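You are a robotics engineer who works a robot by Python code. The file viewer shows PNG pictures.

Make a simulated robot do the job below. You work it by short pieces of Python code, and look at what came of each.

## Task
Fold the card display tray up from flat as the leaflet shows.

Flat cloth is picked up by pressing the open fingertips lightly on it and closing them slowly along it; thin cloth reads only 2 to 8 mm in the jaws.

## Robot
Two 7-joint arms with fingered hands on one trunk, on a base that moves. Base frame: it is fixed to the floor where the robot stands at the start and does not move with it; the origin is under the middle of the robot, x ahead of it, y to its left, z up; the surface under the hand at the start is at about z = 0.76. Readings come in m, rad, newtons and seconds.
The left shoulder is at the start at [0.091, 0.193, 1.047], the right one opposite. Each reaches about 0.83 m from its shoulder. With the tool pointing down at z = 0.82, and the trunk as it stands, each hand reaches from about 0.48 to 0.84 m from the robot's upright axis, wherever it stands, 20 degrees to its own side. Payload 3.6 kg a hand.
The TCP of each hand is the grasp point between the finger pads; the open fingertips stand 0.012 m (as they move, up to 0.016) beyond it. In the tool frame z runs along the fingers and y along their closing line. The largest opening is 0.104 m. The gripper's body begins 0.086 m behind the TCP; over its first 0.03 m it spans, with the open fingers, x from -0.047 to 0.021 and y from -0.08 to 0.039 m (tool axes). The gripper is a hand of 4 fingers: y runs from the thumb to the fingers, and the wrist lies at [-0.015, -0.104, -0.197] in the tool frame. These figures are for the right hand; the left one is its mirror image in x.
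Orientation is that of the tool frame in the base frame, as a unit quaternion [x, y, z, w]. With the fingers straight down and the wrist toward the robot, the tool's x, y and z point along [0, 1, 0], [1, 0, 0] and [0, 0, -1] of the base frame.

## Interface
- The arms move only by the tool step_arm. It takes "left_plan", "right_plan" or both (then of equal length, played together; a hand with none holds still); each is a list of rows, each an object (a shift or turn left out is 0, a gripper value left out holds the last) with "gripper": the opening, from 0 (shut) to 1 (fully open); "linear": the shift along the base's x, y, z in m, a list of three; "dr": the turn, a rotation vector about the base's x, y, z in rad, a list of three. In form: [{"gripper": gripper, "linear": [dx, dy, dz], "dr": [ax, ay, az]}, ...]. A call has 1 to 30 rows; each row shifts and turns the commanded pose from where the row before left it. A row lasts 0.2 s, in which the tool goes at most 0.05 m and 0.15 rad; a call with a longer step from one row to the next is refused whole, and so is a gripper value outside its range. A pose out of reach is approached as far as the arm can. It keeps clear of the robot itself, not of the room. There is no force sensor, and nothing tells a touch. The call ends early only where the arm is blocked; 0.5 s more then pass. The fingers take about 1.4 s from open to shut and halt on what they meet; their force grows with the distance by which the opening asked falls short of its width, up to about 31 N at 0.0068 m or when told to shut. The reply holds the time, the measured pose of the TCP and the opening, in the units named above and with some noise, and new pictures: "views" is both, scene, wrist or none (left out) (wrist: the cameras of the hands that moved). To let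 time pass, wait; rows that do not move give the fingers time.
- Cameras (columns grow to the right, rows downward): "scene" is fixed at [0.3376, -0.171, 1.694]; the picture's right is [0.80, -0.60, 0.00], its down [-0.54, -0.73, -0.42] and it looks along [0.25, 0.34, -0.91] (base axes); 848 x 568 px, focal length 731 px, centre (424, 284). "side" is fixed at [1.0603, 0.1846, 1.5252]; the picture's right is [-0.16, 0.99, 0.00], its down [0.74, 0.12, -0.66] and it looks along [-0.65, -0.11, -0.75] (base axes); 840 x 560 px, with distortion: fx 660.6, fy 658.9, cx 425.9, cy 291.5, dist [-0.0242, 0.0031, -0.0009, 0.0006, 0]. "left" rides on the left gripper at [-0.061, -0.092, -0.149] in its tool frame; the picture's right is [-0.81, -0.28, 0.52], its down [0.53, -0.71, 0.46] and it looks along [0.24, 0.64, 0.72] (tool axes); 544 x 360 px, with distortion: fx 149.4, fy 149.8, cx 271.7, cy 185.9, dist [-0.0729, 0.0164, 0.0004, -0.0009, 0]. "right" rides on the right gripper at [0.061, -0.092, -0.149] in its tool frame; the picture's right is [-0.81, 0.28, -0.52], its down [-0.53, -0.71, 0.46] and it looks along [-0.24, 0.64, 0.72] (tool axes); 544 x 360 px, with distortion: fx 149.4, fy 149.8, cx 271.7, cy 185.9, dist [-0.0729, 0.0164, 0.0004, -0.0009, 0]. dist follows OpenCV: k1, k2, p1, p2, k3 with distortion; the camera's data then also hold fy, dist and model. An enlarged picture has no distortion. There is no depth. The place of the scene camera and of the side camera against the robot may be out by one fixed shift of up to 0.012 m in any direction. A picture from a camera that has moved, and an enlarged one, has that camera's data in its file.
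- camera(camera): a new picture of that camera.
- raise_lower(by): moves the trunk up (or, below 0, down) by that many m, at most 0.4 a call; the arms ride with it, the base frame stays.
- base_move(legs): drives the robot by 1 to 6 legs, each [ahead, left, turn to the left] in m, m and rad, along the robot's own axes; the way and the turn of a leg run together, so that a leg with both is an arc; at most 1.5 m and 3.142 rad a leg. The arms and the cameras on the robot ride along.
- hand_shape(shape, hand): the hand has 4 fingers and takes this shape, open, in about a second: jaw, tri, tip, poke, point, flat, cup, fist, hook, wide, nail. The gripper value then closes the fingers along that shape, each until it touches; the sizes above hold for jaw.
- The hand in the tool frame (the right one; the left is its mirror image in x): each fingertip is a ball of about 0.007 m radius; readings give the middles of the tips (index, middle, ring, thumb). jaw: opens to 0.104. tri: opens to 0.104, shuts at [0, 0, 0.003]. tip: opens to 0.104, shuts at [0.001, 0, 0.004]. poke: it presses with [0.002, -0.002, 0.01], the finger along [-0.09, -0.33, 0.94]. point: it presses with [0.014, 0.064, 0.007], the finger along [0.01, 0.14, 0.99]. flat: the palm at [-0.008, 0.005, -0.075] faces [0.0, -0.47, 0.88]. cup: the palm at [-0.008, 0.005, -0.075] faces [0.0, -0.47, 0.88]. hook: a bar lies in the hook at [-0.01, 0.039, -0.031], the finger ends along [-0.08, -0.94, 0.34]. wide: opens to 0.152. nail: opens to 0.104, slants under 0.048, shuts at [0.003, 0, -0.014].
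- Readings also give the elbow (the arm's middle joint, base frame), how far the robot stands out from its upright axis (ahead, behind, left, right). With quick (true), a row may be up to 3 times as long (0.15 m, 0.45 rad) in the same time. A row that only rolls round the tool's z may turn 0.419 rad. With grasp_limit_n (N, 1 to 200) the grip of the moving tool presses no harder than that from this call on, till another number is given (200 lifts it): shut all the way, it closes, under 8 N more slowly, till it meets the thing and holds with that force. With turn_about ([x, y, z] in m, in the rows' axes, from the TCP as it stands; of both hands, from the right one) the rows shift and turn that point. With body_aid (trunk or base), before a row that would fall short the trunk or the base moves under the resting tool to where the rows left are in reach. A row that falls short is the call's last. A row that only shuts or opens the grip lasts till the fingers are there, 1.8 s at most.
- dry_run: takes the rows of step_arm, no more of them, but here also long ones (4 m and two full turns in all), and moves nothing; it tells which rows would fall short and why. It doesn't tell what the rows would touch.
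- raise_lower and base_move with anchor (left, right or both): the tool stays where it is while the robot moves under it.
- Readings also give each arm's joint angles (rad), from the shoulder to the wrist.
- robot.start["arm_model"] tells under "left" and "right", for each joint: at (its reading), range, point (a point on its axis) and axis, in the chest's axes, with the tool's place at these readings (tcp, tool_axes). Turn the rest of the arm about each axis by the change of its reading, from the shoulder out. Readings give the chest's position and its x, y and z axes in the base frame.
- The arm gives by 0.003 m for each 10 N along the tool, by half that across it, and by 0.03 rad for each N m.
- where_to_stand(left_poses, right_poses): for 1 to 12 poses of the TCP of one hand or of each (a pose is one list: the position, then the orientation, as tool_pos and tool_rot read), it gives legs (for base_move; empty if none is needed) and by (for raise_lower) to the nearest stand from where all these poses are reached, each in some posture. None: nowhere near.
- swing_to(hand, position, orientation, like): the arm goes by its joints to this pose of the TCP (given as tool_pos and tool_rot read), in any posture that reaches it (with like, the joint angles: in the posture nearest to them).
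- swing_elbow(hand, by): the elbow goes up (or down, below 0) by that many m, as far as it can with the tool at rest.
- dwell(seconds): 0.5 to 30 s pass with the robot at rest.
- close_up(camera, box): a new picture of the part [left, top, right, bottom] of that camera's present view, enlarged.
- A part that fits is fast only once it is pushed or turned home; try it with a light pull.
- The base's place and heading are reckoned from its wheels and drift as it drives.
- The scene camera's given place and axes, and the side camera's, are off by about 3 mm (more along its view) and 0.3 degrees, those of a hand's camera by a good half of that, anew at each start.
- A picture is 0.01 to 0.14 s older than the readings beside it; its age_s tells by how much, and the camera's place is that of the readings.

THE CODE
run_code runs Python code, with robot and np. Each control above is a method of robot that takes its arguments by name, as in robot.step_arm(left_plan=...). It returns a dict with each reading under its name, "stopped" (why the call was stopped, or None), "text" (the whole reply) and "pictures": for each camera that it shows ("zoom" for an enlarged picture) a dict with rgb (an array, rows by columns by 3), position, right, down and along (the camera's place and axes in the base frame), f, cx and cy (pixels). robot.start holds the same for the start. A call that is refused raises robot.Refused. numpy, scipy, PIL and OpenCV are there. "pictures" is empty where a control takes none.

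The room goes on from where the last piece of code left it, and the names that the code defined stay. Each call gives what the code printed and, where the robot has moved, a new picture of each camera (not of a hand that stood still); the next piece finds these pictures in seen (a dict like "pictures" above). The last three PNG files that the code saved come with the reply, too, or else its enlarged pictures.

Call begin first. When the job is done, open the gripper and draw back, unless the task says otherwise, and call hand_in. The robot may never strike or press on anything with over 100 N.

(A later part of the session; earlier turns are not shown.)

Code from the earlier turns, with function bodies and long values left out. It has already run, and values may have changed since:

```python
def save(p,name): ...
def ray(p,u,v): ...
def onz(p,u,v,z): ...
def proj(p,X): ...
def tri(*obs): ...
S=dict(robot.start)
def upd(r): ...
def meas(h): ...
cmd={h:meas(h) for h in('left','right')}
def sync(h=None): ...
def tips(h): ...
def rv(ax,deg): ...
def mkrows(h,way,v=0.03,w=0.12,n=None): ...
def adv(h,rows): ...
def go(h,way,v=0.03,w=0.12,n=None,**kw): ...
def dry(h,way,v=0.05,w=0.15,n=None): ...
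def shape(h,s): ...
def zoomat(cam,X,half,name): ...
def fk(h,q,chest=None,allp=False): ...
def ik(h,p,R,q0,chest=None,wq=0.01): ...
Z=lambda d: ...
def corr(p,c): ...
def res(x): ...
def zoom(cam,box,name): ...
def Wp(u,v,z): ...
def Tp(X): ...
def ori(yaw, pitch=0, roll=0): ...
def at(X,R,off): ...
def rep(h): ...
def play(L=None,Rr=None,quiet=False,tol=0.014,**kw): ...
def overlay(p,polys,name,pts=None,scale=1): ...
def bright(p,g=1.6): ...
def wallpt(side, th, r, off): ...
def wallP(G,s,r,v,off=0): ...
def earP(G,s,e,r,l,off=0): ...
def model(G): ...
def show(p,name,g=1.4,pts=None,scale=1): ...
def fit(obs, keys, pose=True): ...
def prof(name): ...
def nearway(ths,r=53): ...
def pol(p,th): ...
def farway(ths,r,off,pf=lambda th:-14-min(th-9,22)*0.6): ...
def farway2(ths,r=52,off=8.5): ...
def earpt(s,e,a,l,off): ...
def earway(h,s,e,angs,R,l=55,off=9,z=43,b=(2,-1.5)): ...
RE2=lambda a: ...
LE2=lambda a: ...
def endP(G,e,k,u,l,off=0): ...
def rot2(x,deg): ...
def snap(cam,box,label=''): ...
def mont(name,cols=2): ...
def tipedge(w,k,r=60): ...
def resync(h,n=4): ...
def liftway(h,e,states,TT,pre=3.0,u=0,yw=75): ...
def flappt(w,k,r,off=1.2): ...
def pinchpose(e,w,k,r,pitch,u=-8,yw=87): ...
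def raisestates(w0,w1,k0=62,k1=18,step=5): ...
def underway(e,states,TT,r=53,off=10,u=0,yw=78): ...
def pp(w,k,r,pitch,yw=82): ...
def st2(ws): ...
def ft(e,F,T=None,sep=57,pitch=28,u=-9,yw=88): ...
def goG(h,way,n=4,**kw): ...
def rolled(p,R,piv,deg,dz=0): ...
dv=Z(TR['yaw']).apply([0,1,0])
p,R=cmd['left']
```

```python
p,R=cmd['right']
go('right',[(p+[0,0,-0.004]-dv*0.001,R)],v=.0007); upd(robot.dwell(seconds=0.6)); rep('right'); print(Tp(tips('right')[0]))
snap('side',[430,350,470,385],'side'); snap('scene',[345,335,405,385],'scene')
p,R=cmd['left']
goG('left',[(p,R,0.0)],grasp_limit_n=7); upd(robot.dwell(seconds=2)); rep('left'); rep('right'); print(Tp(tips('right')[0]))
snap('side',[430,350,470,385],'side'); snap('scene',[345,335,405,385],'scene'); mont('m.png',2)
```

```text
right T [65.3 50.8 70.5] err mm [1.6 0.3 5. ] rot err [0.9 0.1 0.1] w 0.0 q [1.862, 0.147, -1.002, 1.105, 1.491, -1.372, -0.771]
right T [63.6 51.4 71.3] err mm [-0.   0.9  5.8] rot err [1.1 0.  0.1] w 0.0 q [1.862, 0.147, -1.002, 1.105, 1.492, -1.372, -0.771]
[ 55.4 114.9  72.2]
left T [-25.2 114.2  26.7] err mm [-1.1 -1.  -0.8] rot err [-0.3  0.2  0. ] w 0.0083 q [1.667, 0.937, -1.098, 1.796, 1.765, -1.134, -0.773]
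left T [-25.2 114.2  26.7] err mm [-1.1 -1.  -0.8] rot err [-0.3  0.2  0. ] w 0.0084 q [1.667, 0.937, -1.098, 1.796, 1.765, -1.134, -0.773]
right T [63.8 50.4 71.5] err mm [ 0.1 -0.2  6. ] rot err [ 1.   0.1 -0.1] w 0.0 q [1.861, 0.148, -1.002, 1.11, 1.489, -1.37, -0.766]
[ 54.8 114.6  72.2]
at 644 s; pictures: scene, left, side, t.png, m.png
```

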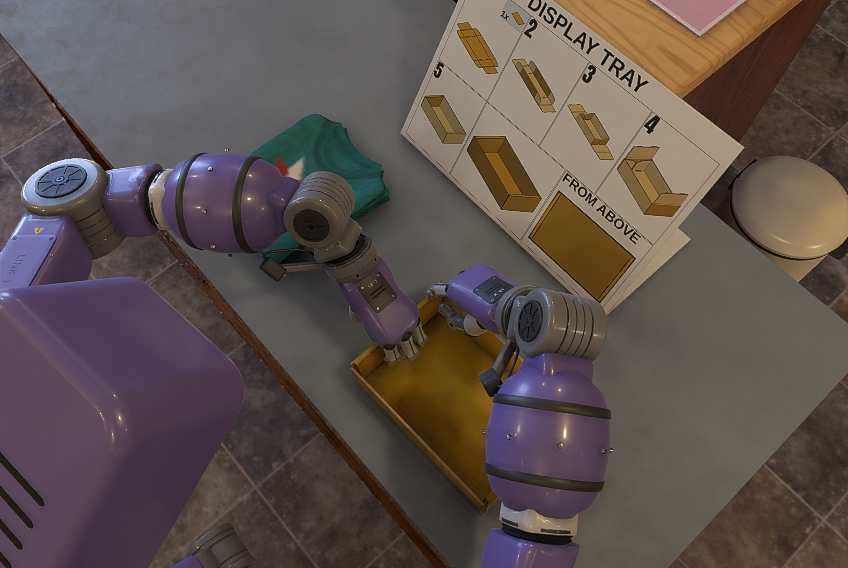

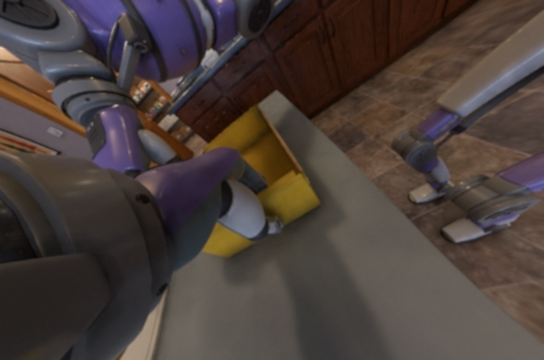

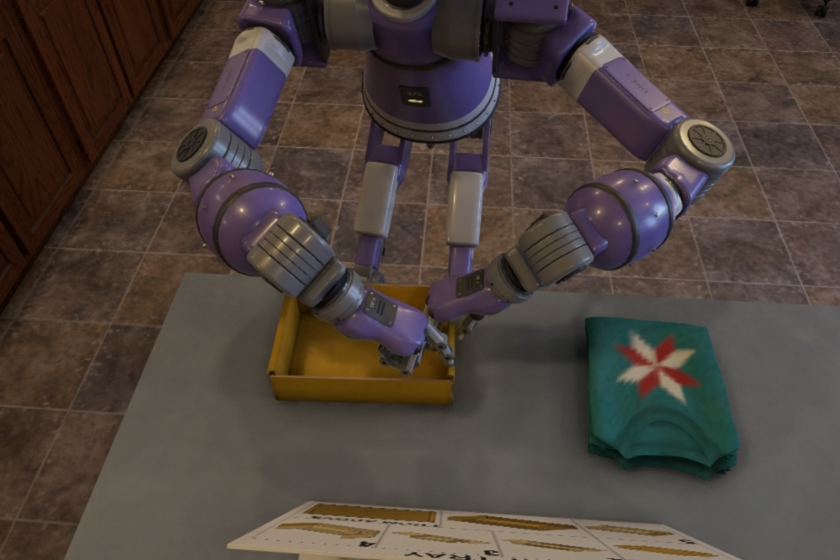

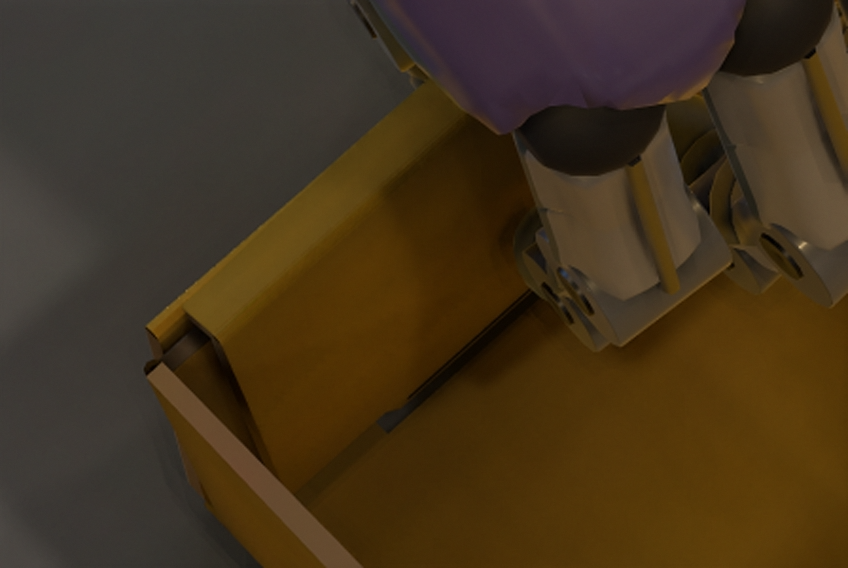

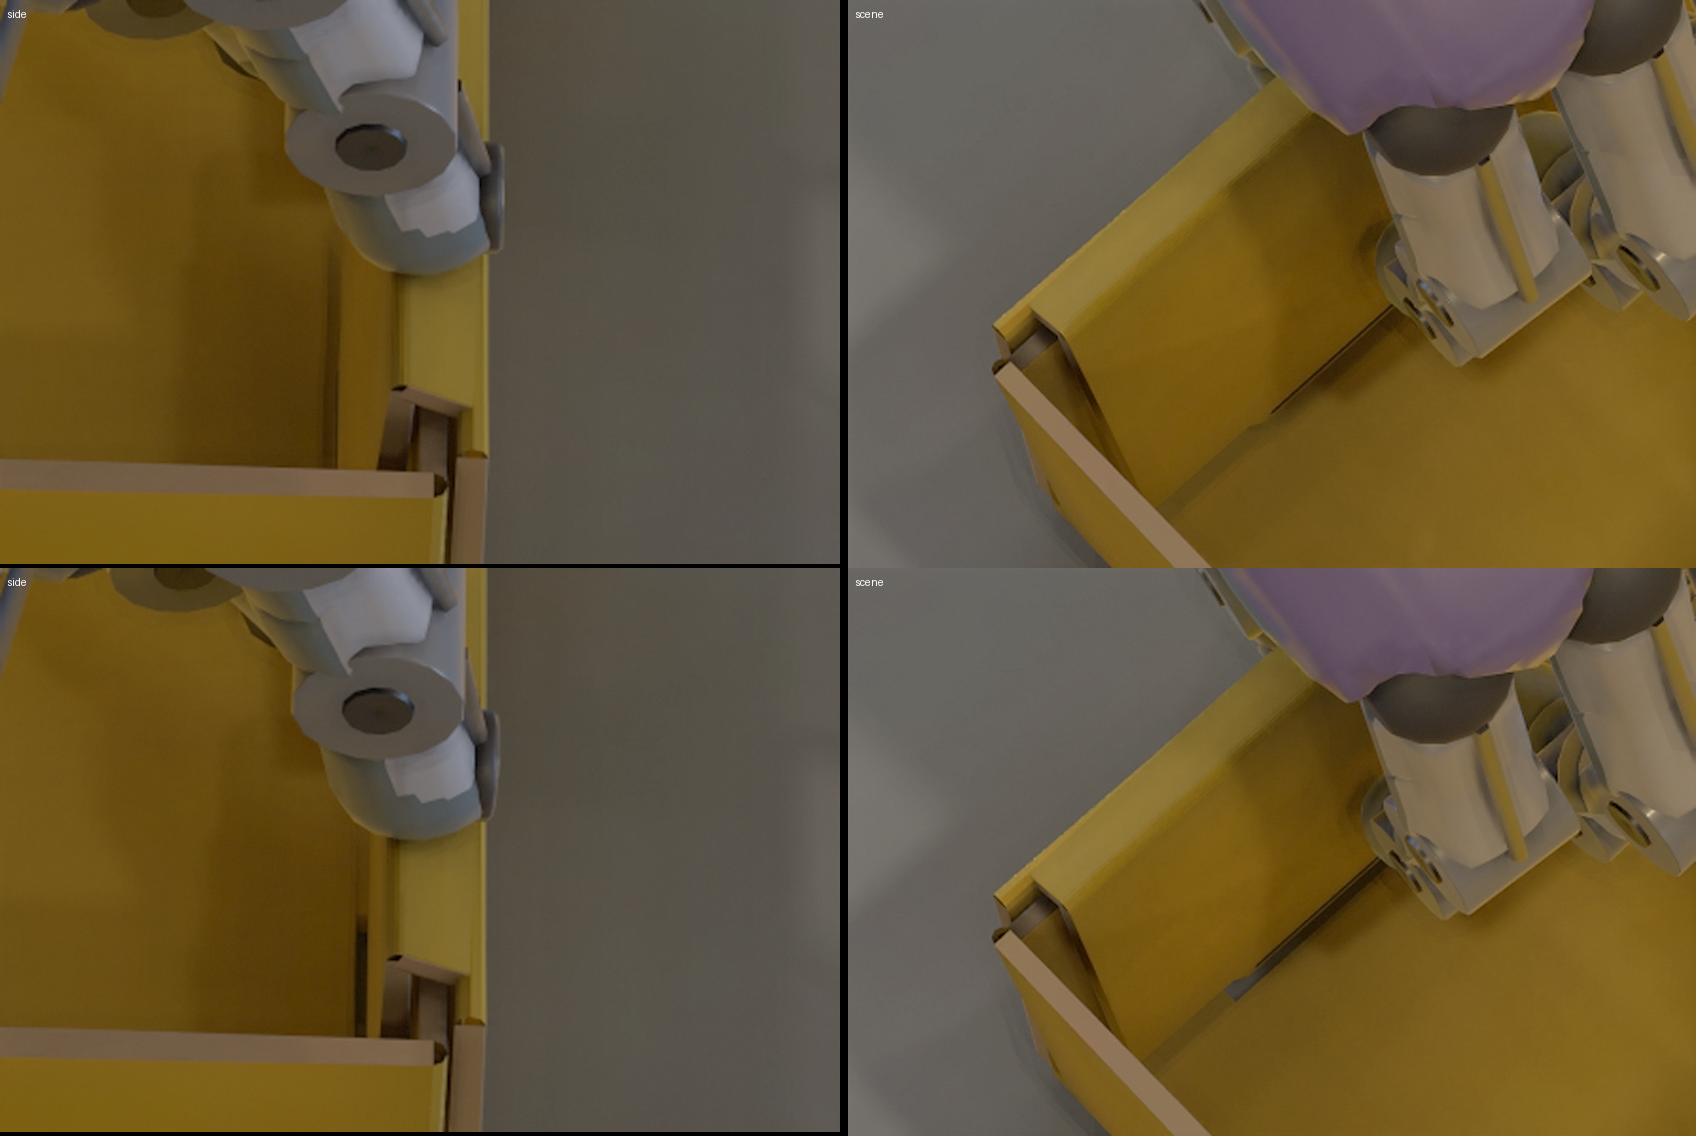

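```python
p,R=cmd['left']
goG('left',[(p,R,0.15)]); upd(robot.dwell(seconds=1.5)); rep('left'); rep('right'); print([Tp(t) for t in tips('left')],Tp(tips('right')[0]))
snap('side',[430,350,470,385],'side'); snap('scene',[345,335,405,385],'scene'); snap('scene',[405,285,455,335],'scene'); snap('right',[175,145,215,180],'right'); mont('m.png',2)
```

```text
left T [-24.8 114.7  26.1] err mm [-0.8 -0.5 -1.4] rot err [-0.3  0.2  0. ] w 0.0128 q [1.667, 0.937, -1.098, 1.798, 1.765, -1.134, -0.771]
left T [-24.9 114.5  26.1] err mm [-0.9 -0.7 -1.4] rot err [-0.3  0.2  0. ] w 0.0133 q [1.667, 0.937, -1.098, 1.798, 1.765, -1.134, -0.771]
right T [63.7 50.3 71.5] err mm [ 0.1 -0.3  6. ] rot err [ 1.   0.1 -0.1] w 0.0 q [1.861, 0.148, -1.002, 1.11, 1.489, -1.37, -0.766]
[array([-29.9,  99.6,  23.1]), array([-13.4, 101.8,  24.3]), array([  2.9, 100.9,  26.9]), array([-25.2, 127.1,  23.2])] [ 54.6 113.4  71.5]
at 648 s; pictures: scene, left, side, t.png, m.png
```

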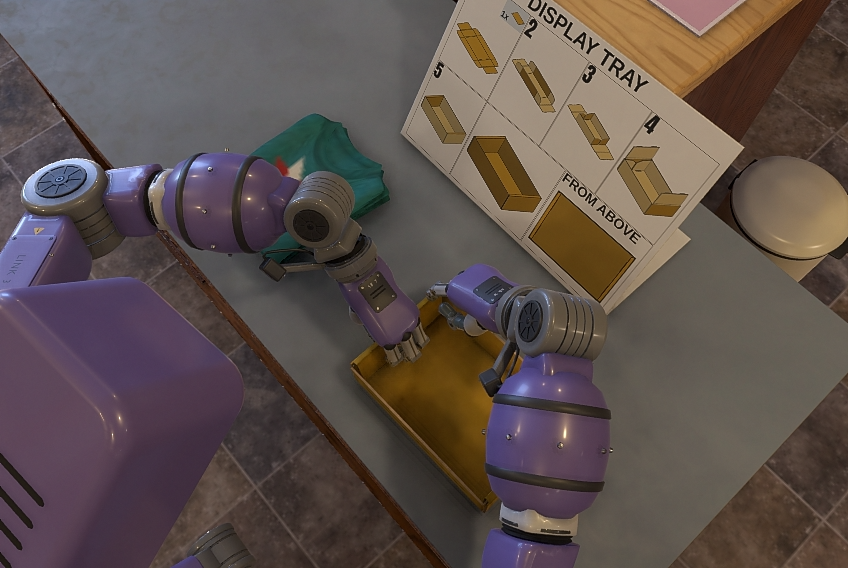

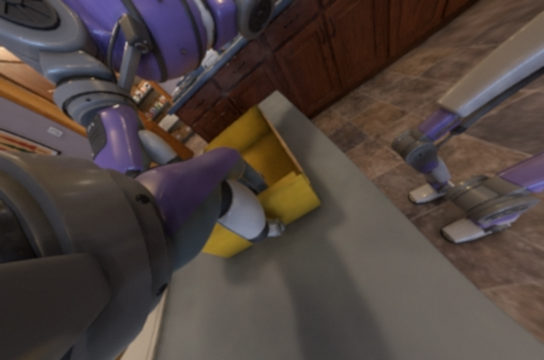

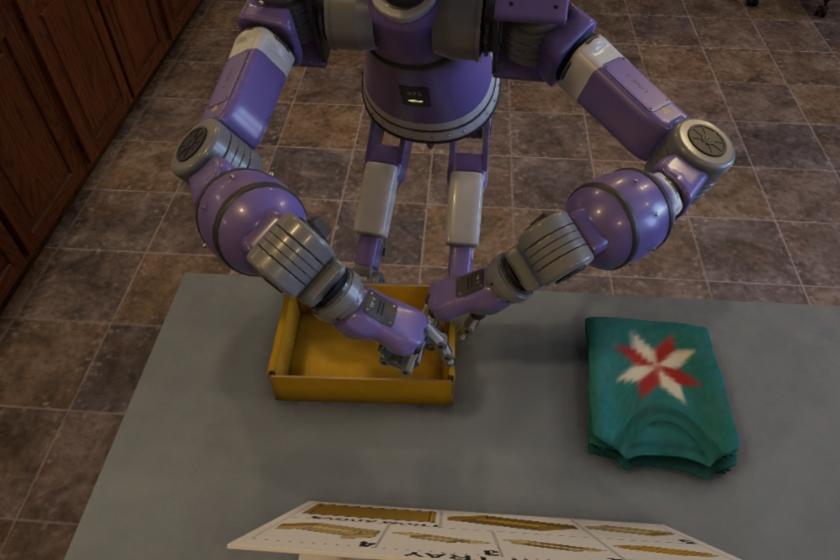

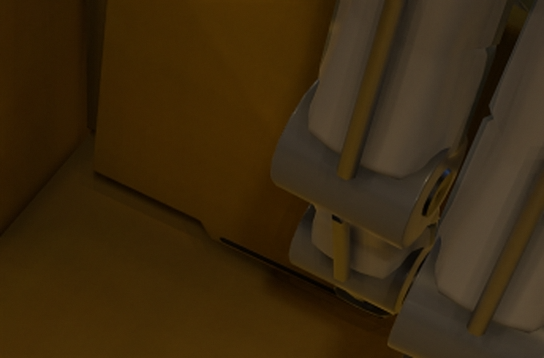

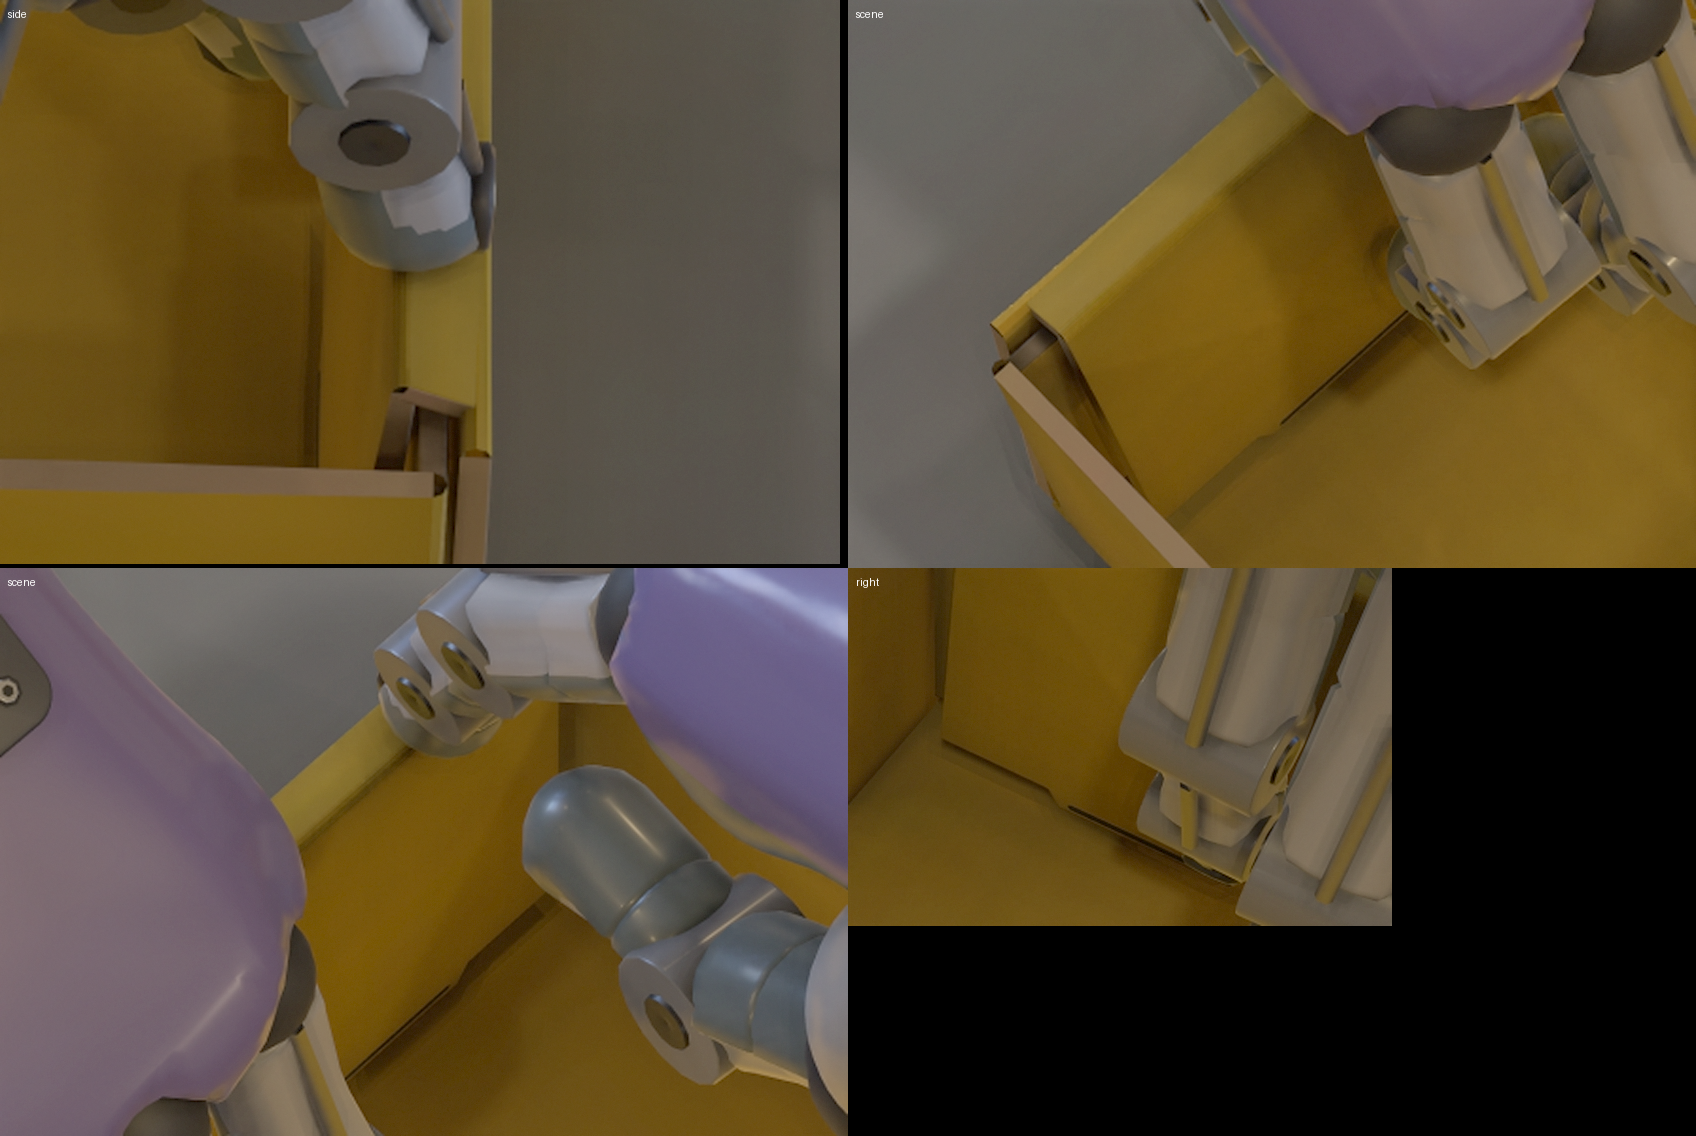

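```python
p,R=cmd['right']
go('right',[(p+[0,0,-0.004]+dv*0.0003,R)],v=.0007); upd(robot.dwell(seconds=0.6)); rep('right'); print(Tp(tips('right')[0]), S['right_fingertips'][0])
snap('side',[430,350,470,385],'pressed'); snap('scene',[345,335,405,385],'scene')
p,R=cmd['left']
goG('left',[(p,R,0.0)],grasp_limit_n=7); upd(robot.dwell(seconds=2.5)); rep('left'); rep('right'); print(Tp(tips('right')[0]))
snap('side',[430,350,470,385],'squeezed'); snap('scene',[345,335,405,385],'scene'); mont('m.png',2)
```

```text
right T [63.8 50.1 68.9] err mm [ 0.2 -0.8  7.4] rot err [1.5 0.  0.1] w 0.0958 q [1.854, 0.15, -0.998, 1.112, 1.491, -1.365, -0.773]
right T [65.2 52.5 69.7] err mm [1.5 1.7 8.2] rot err [1.5 0.1 0. ] w 0.0958 q [1.855, 0.148, -0.997, 1.105, 1.492, -1.365, -0.777]
[ 57.1 116.1  71.4] [0.0135, 0.0626, -0.0001]
left T [-25.1 114.7  26. ] err mm [-1.1 -0.5 -1.5] rot err [-0.3  0.2  0. ] w 0.0076 q [1.667, 0.937, -1.098, 1.796, 1.765, -1.136, -0.773]
left T [-25.2 114.5  26.1] err mm [-1.2 -0.7 -1.4] rot err [-0.2  0.3 -0.1] w 0.0072 q [1.667, 0.937, -1.098, 1.796, 1.766, -1.136, -0.773]
right T [65.2 52.4 69.6] err mm [1.6 1.6 8.1] rot err [1.6 0.2 0. ] w 0.0958 q [1.855, 0.148, -0.997, 1.105, 1.492, -1.365, -0.777]
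[ 56.8 115.3  70.8]
at 654 s; pictures: scene, right, left, side, t.png, m.png
```

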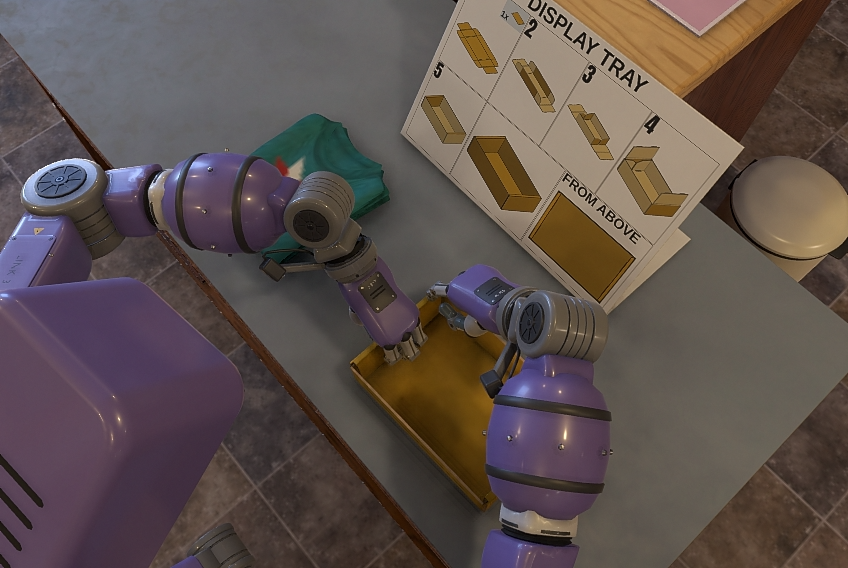

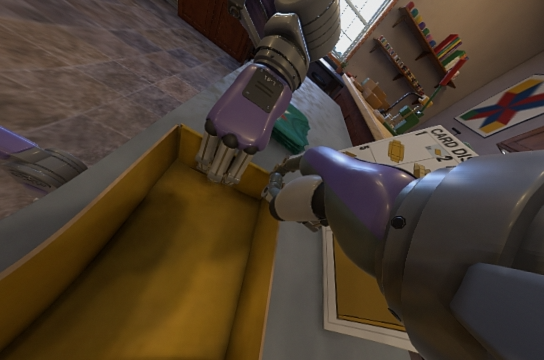

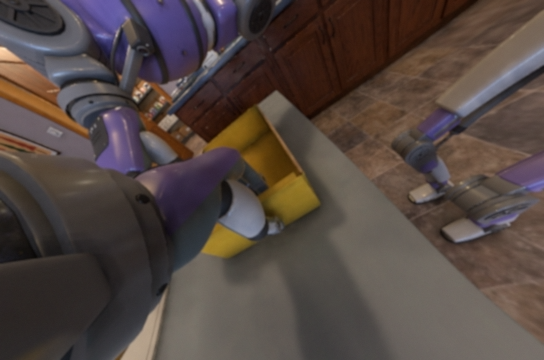

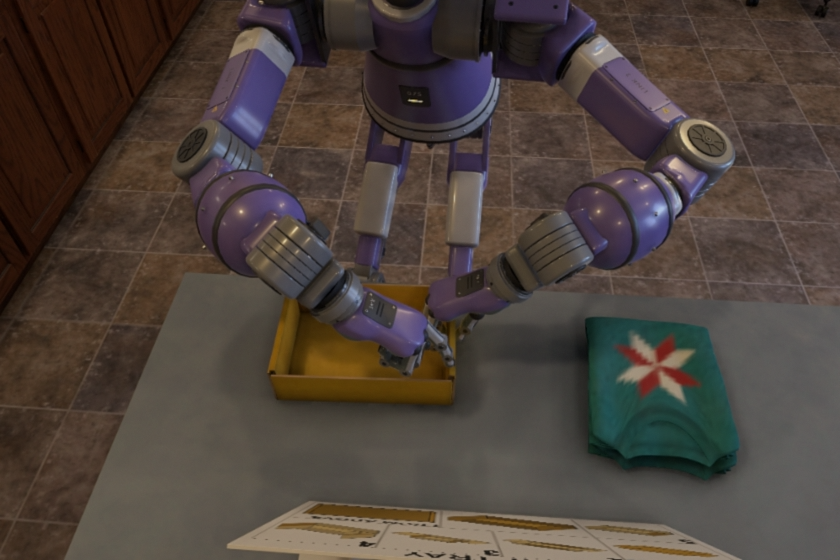

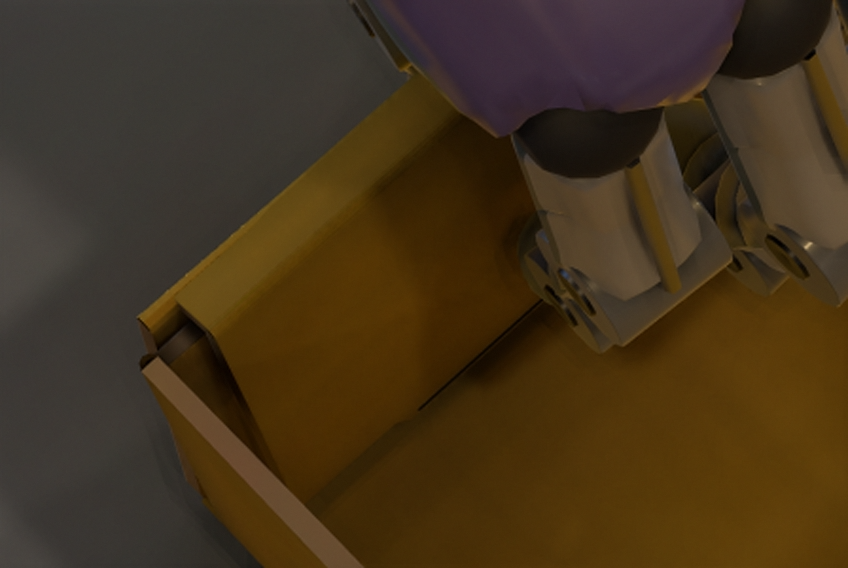

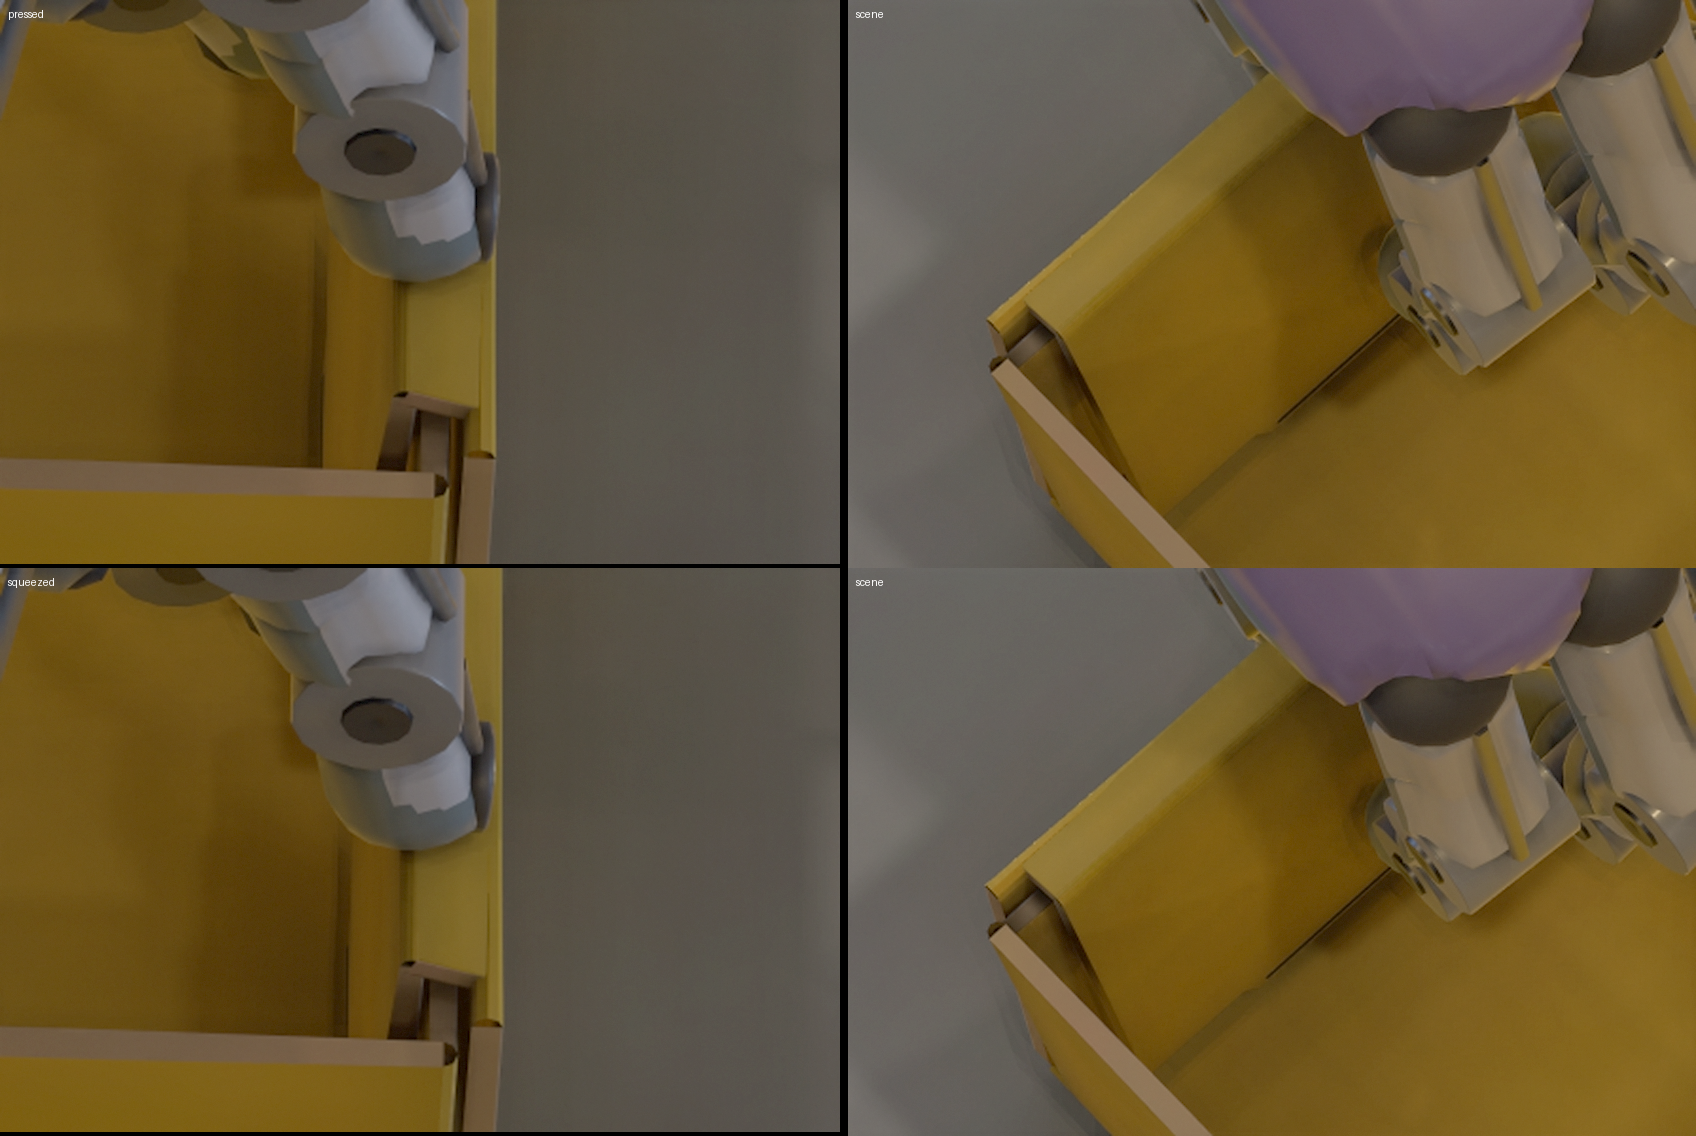

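```python
p,R=cmd['left']
for F in (11,16):
    goG('left',[(p,R,0.0)],grasp_limit_n=F); upd(robot.dwell(seconds=1.0)); rep('left'); rep('right'); print(Tp(tips('right')[0]))
    snap('side',[430,350,470,385],'F%d'%F); snap('scene',[345,335,405,385],'scene')
snap('scene',[405,285,455,335],'scene'); snap('right',[175,145,215,180],'right'); mont('m.png',2)
```

```text
left T [-24.9 114.6  25.8] err mm [-0.9 -0.6 -1.7] rot err [-0.2  0.2  0. ] w 0.0073 q [1.667, 0.937, -1.098, 1.796, 1.766, -1.134, -0.775]
left T [-24.9 114.6  25.7] err mm [-0.9 -0.6 -1.8] rot err [-0.2  0.2  0. ] w 0.0073 q [1.667, 0.937, -1.098, 1.796, 1.766, -1.134, -0.775]
right T [65.6 52.3 69.3] err mm [2.  1.5 7.8] rot err [ 1.6  0.1 -0.1] w 0.0 q [1.854, 0.148, -0.997, 1.105, 1.492, -1.365, -0.775]
[ 56.9 116.   70.4]
left T [-25.  114.5  25.8] err mm [-1.  -0.7 -1.7] rot err [-0.2  0.2  0. ] w 0.0057 q [1.667, 0.937, -1.098, 1.796, 1.766, -1.136, -0.775]
left T [-25.  114.5  25.8] err mm [-1.  -0.7 -1.7] rot err [-0.2  0.2  0. ] w 0.0056 q [1.667, 0.937, -1.098, 1.796, 1.766, -1.134, -0.775]
right T [65.4 52.4 69.4] err mm [1.8 1.6 7.9] rot err [1.6 0.1 0. ] w 0.096 q [1.854, 0.148, -0.998, 1.105, 1.492, -1.365, -0.777]
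[ 58.2 114.9  71.4]
at 658 s; pictures: scene, side, t.png, m.png
```

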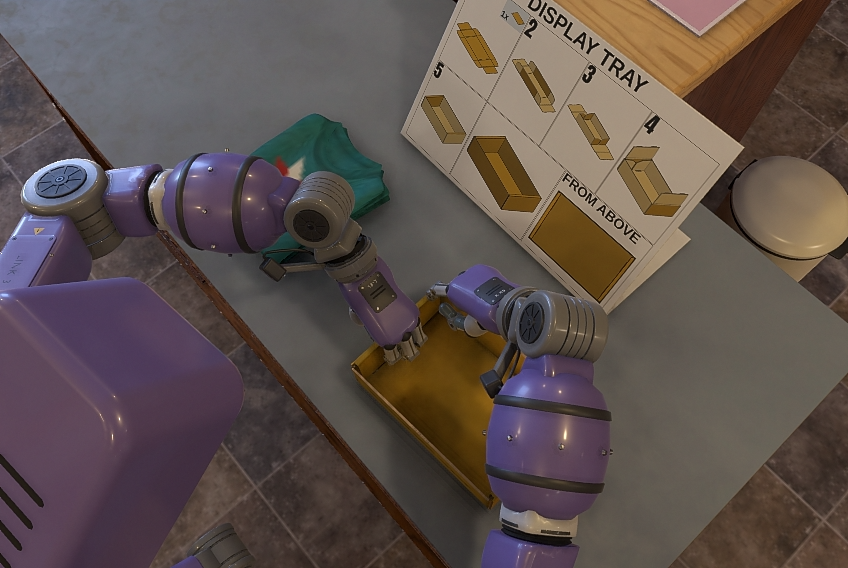

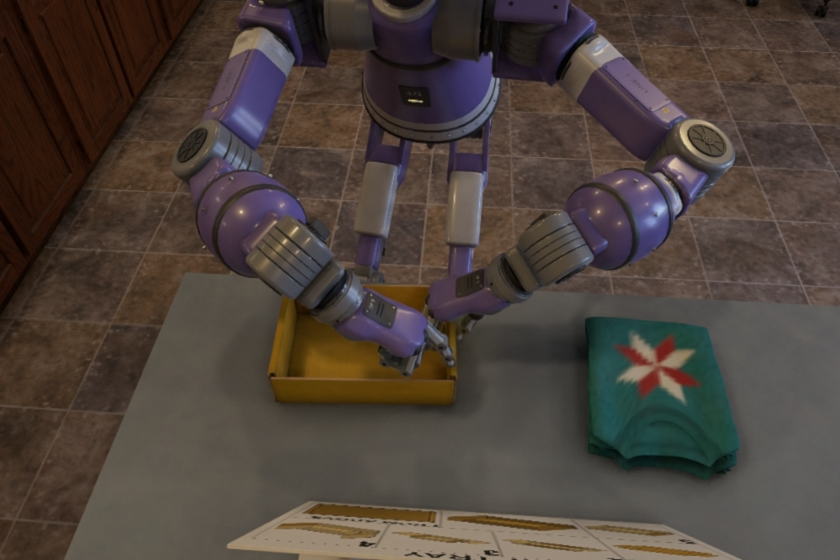

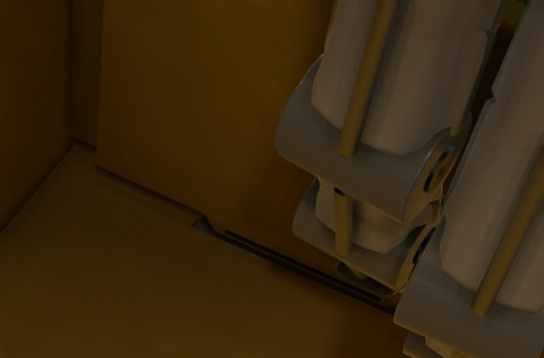

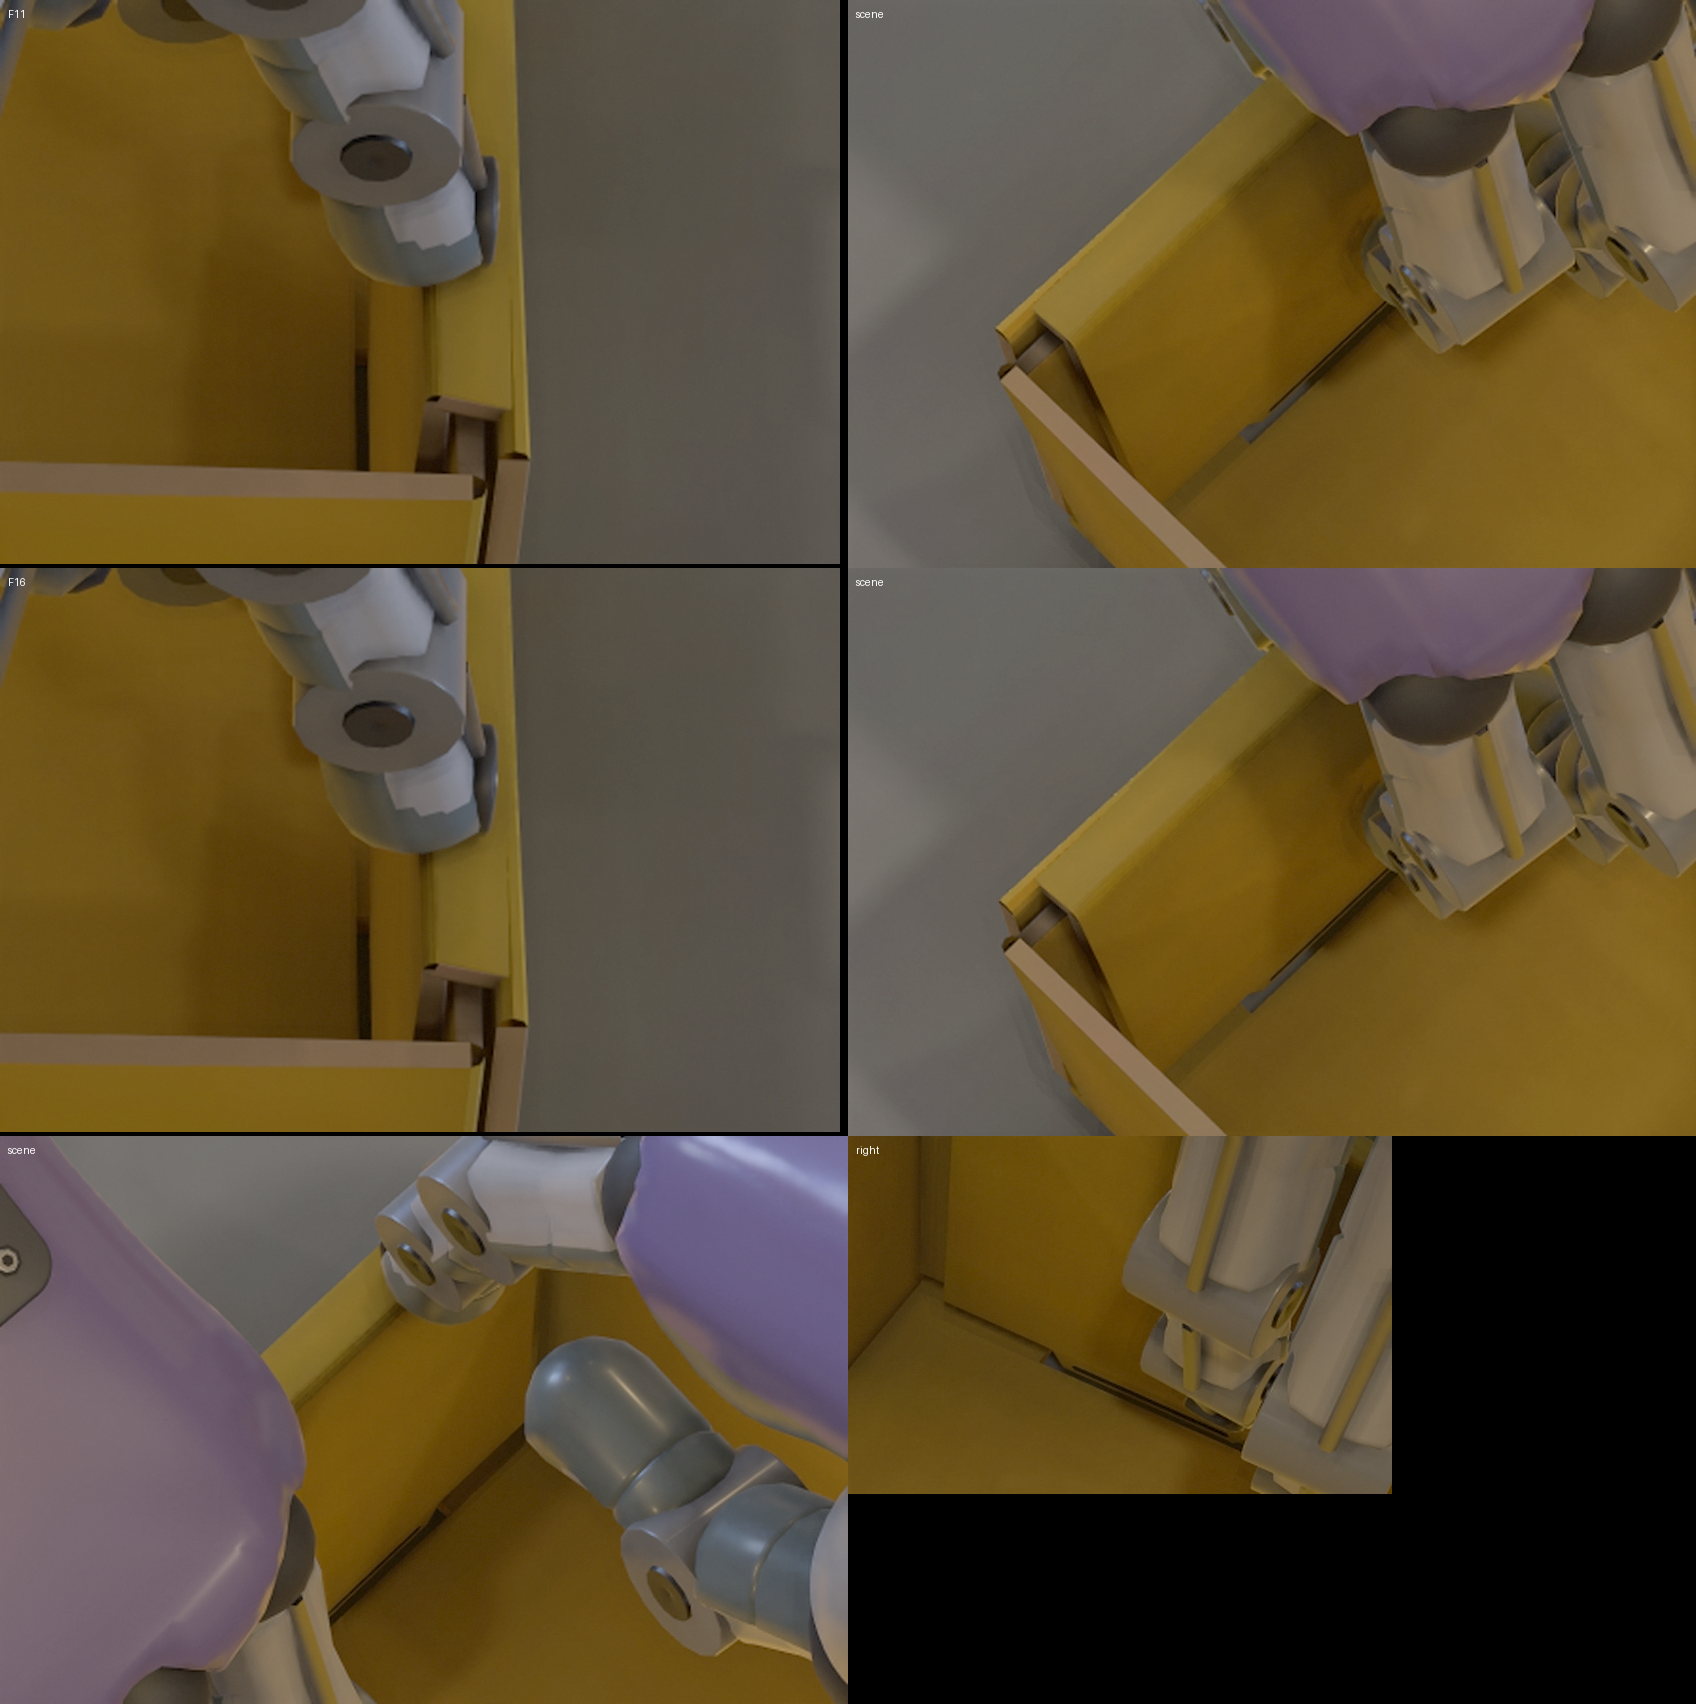

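```python
p,R=cmd['right']
go('right',[(p+[0,0,0.013],R)],v=.002); rep('right'); print(Tp(tips('right')[0]))
snap('side',[430,350,470,385],'lifted'); snap('scene',[345,335,405,385],'scene')
p,R=cmd['right']
go('right',[(p+dv*0.004,R),(p+dv*0.004+[0,0,-0.007],R)],v=.0015);upd(robot.dwell(seconds=0.5)); rep('right'); print(Tp(tips('right')[0]))
snap('side',[430,350,470,385],'reseated'); snap('scene',[345,335,405,385],'scene'); mont('m.png',2)
```

```text
right T [65.3 49.6 74.4] err mm [ 1.6 -1.2 -0.1] rot err [-0.1 -0.   0.1] w 0.0003 q [1.888, 0.147, -1.031, 1.098, 1.506, -1.372, -0.761]
right T [65.3 49.6 74.4] err mm [ 1.6 -1.2 -0.1] rot err [-0.1 -0.   0.1] w 0.0003 q [1.888, 0.147, -1.031, 1.098, 1.506, -1.372, -0.761]
[ 57.3 111.3  72.5]
right T [64.3 54.1 70.2] err mm [ 0.6 -0.7  2.7] rot err [0.6 0.  0.1] w 0.0961 q [1.876, 0.141, -1.03, 1.098, 1.503, -1.36, -0.764]
right T [64.3 54.1 70.1] err mm [ 0.6 -0.7  2.6] rot err [0.6 0.  0.1] w 0.0961 q [1.876, 0.141, -1.03, 1.098, 1.503, -1.36, -0.764]
[ 55.5 117.6  72.1]
at 662 s; pictures: scene, right, side, t.png, m.png
```

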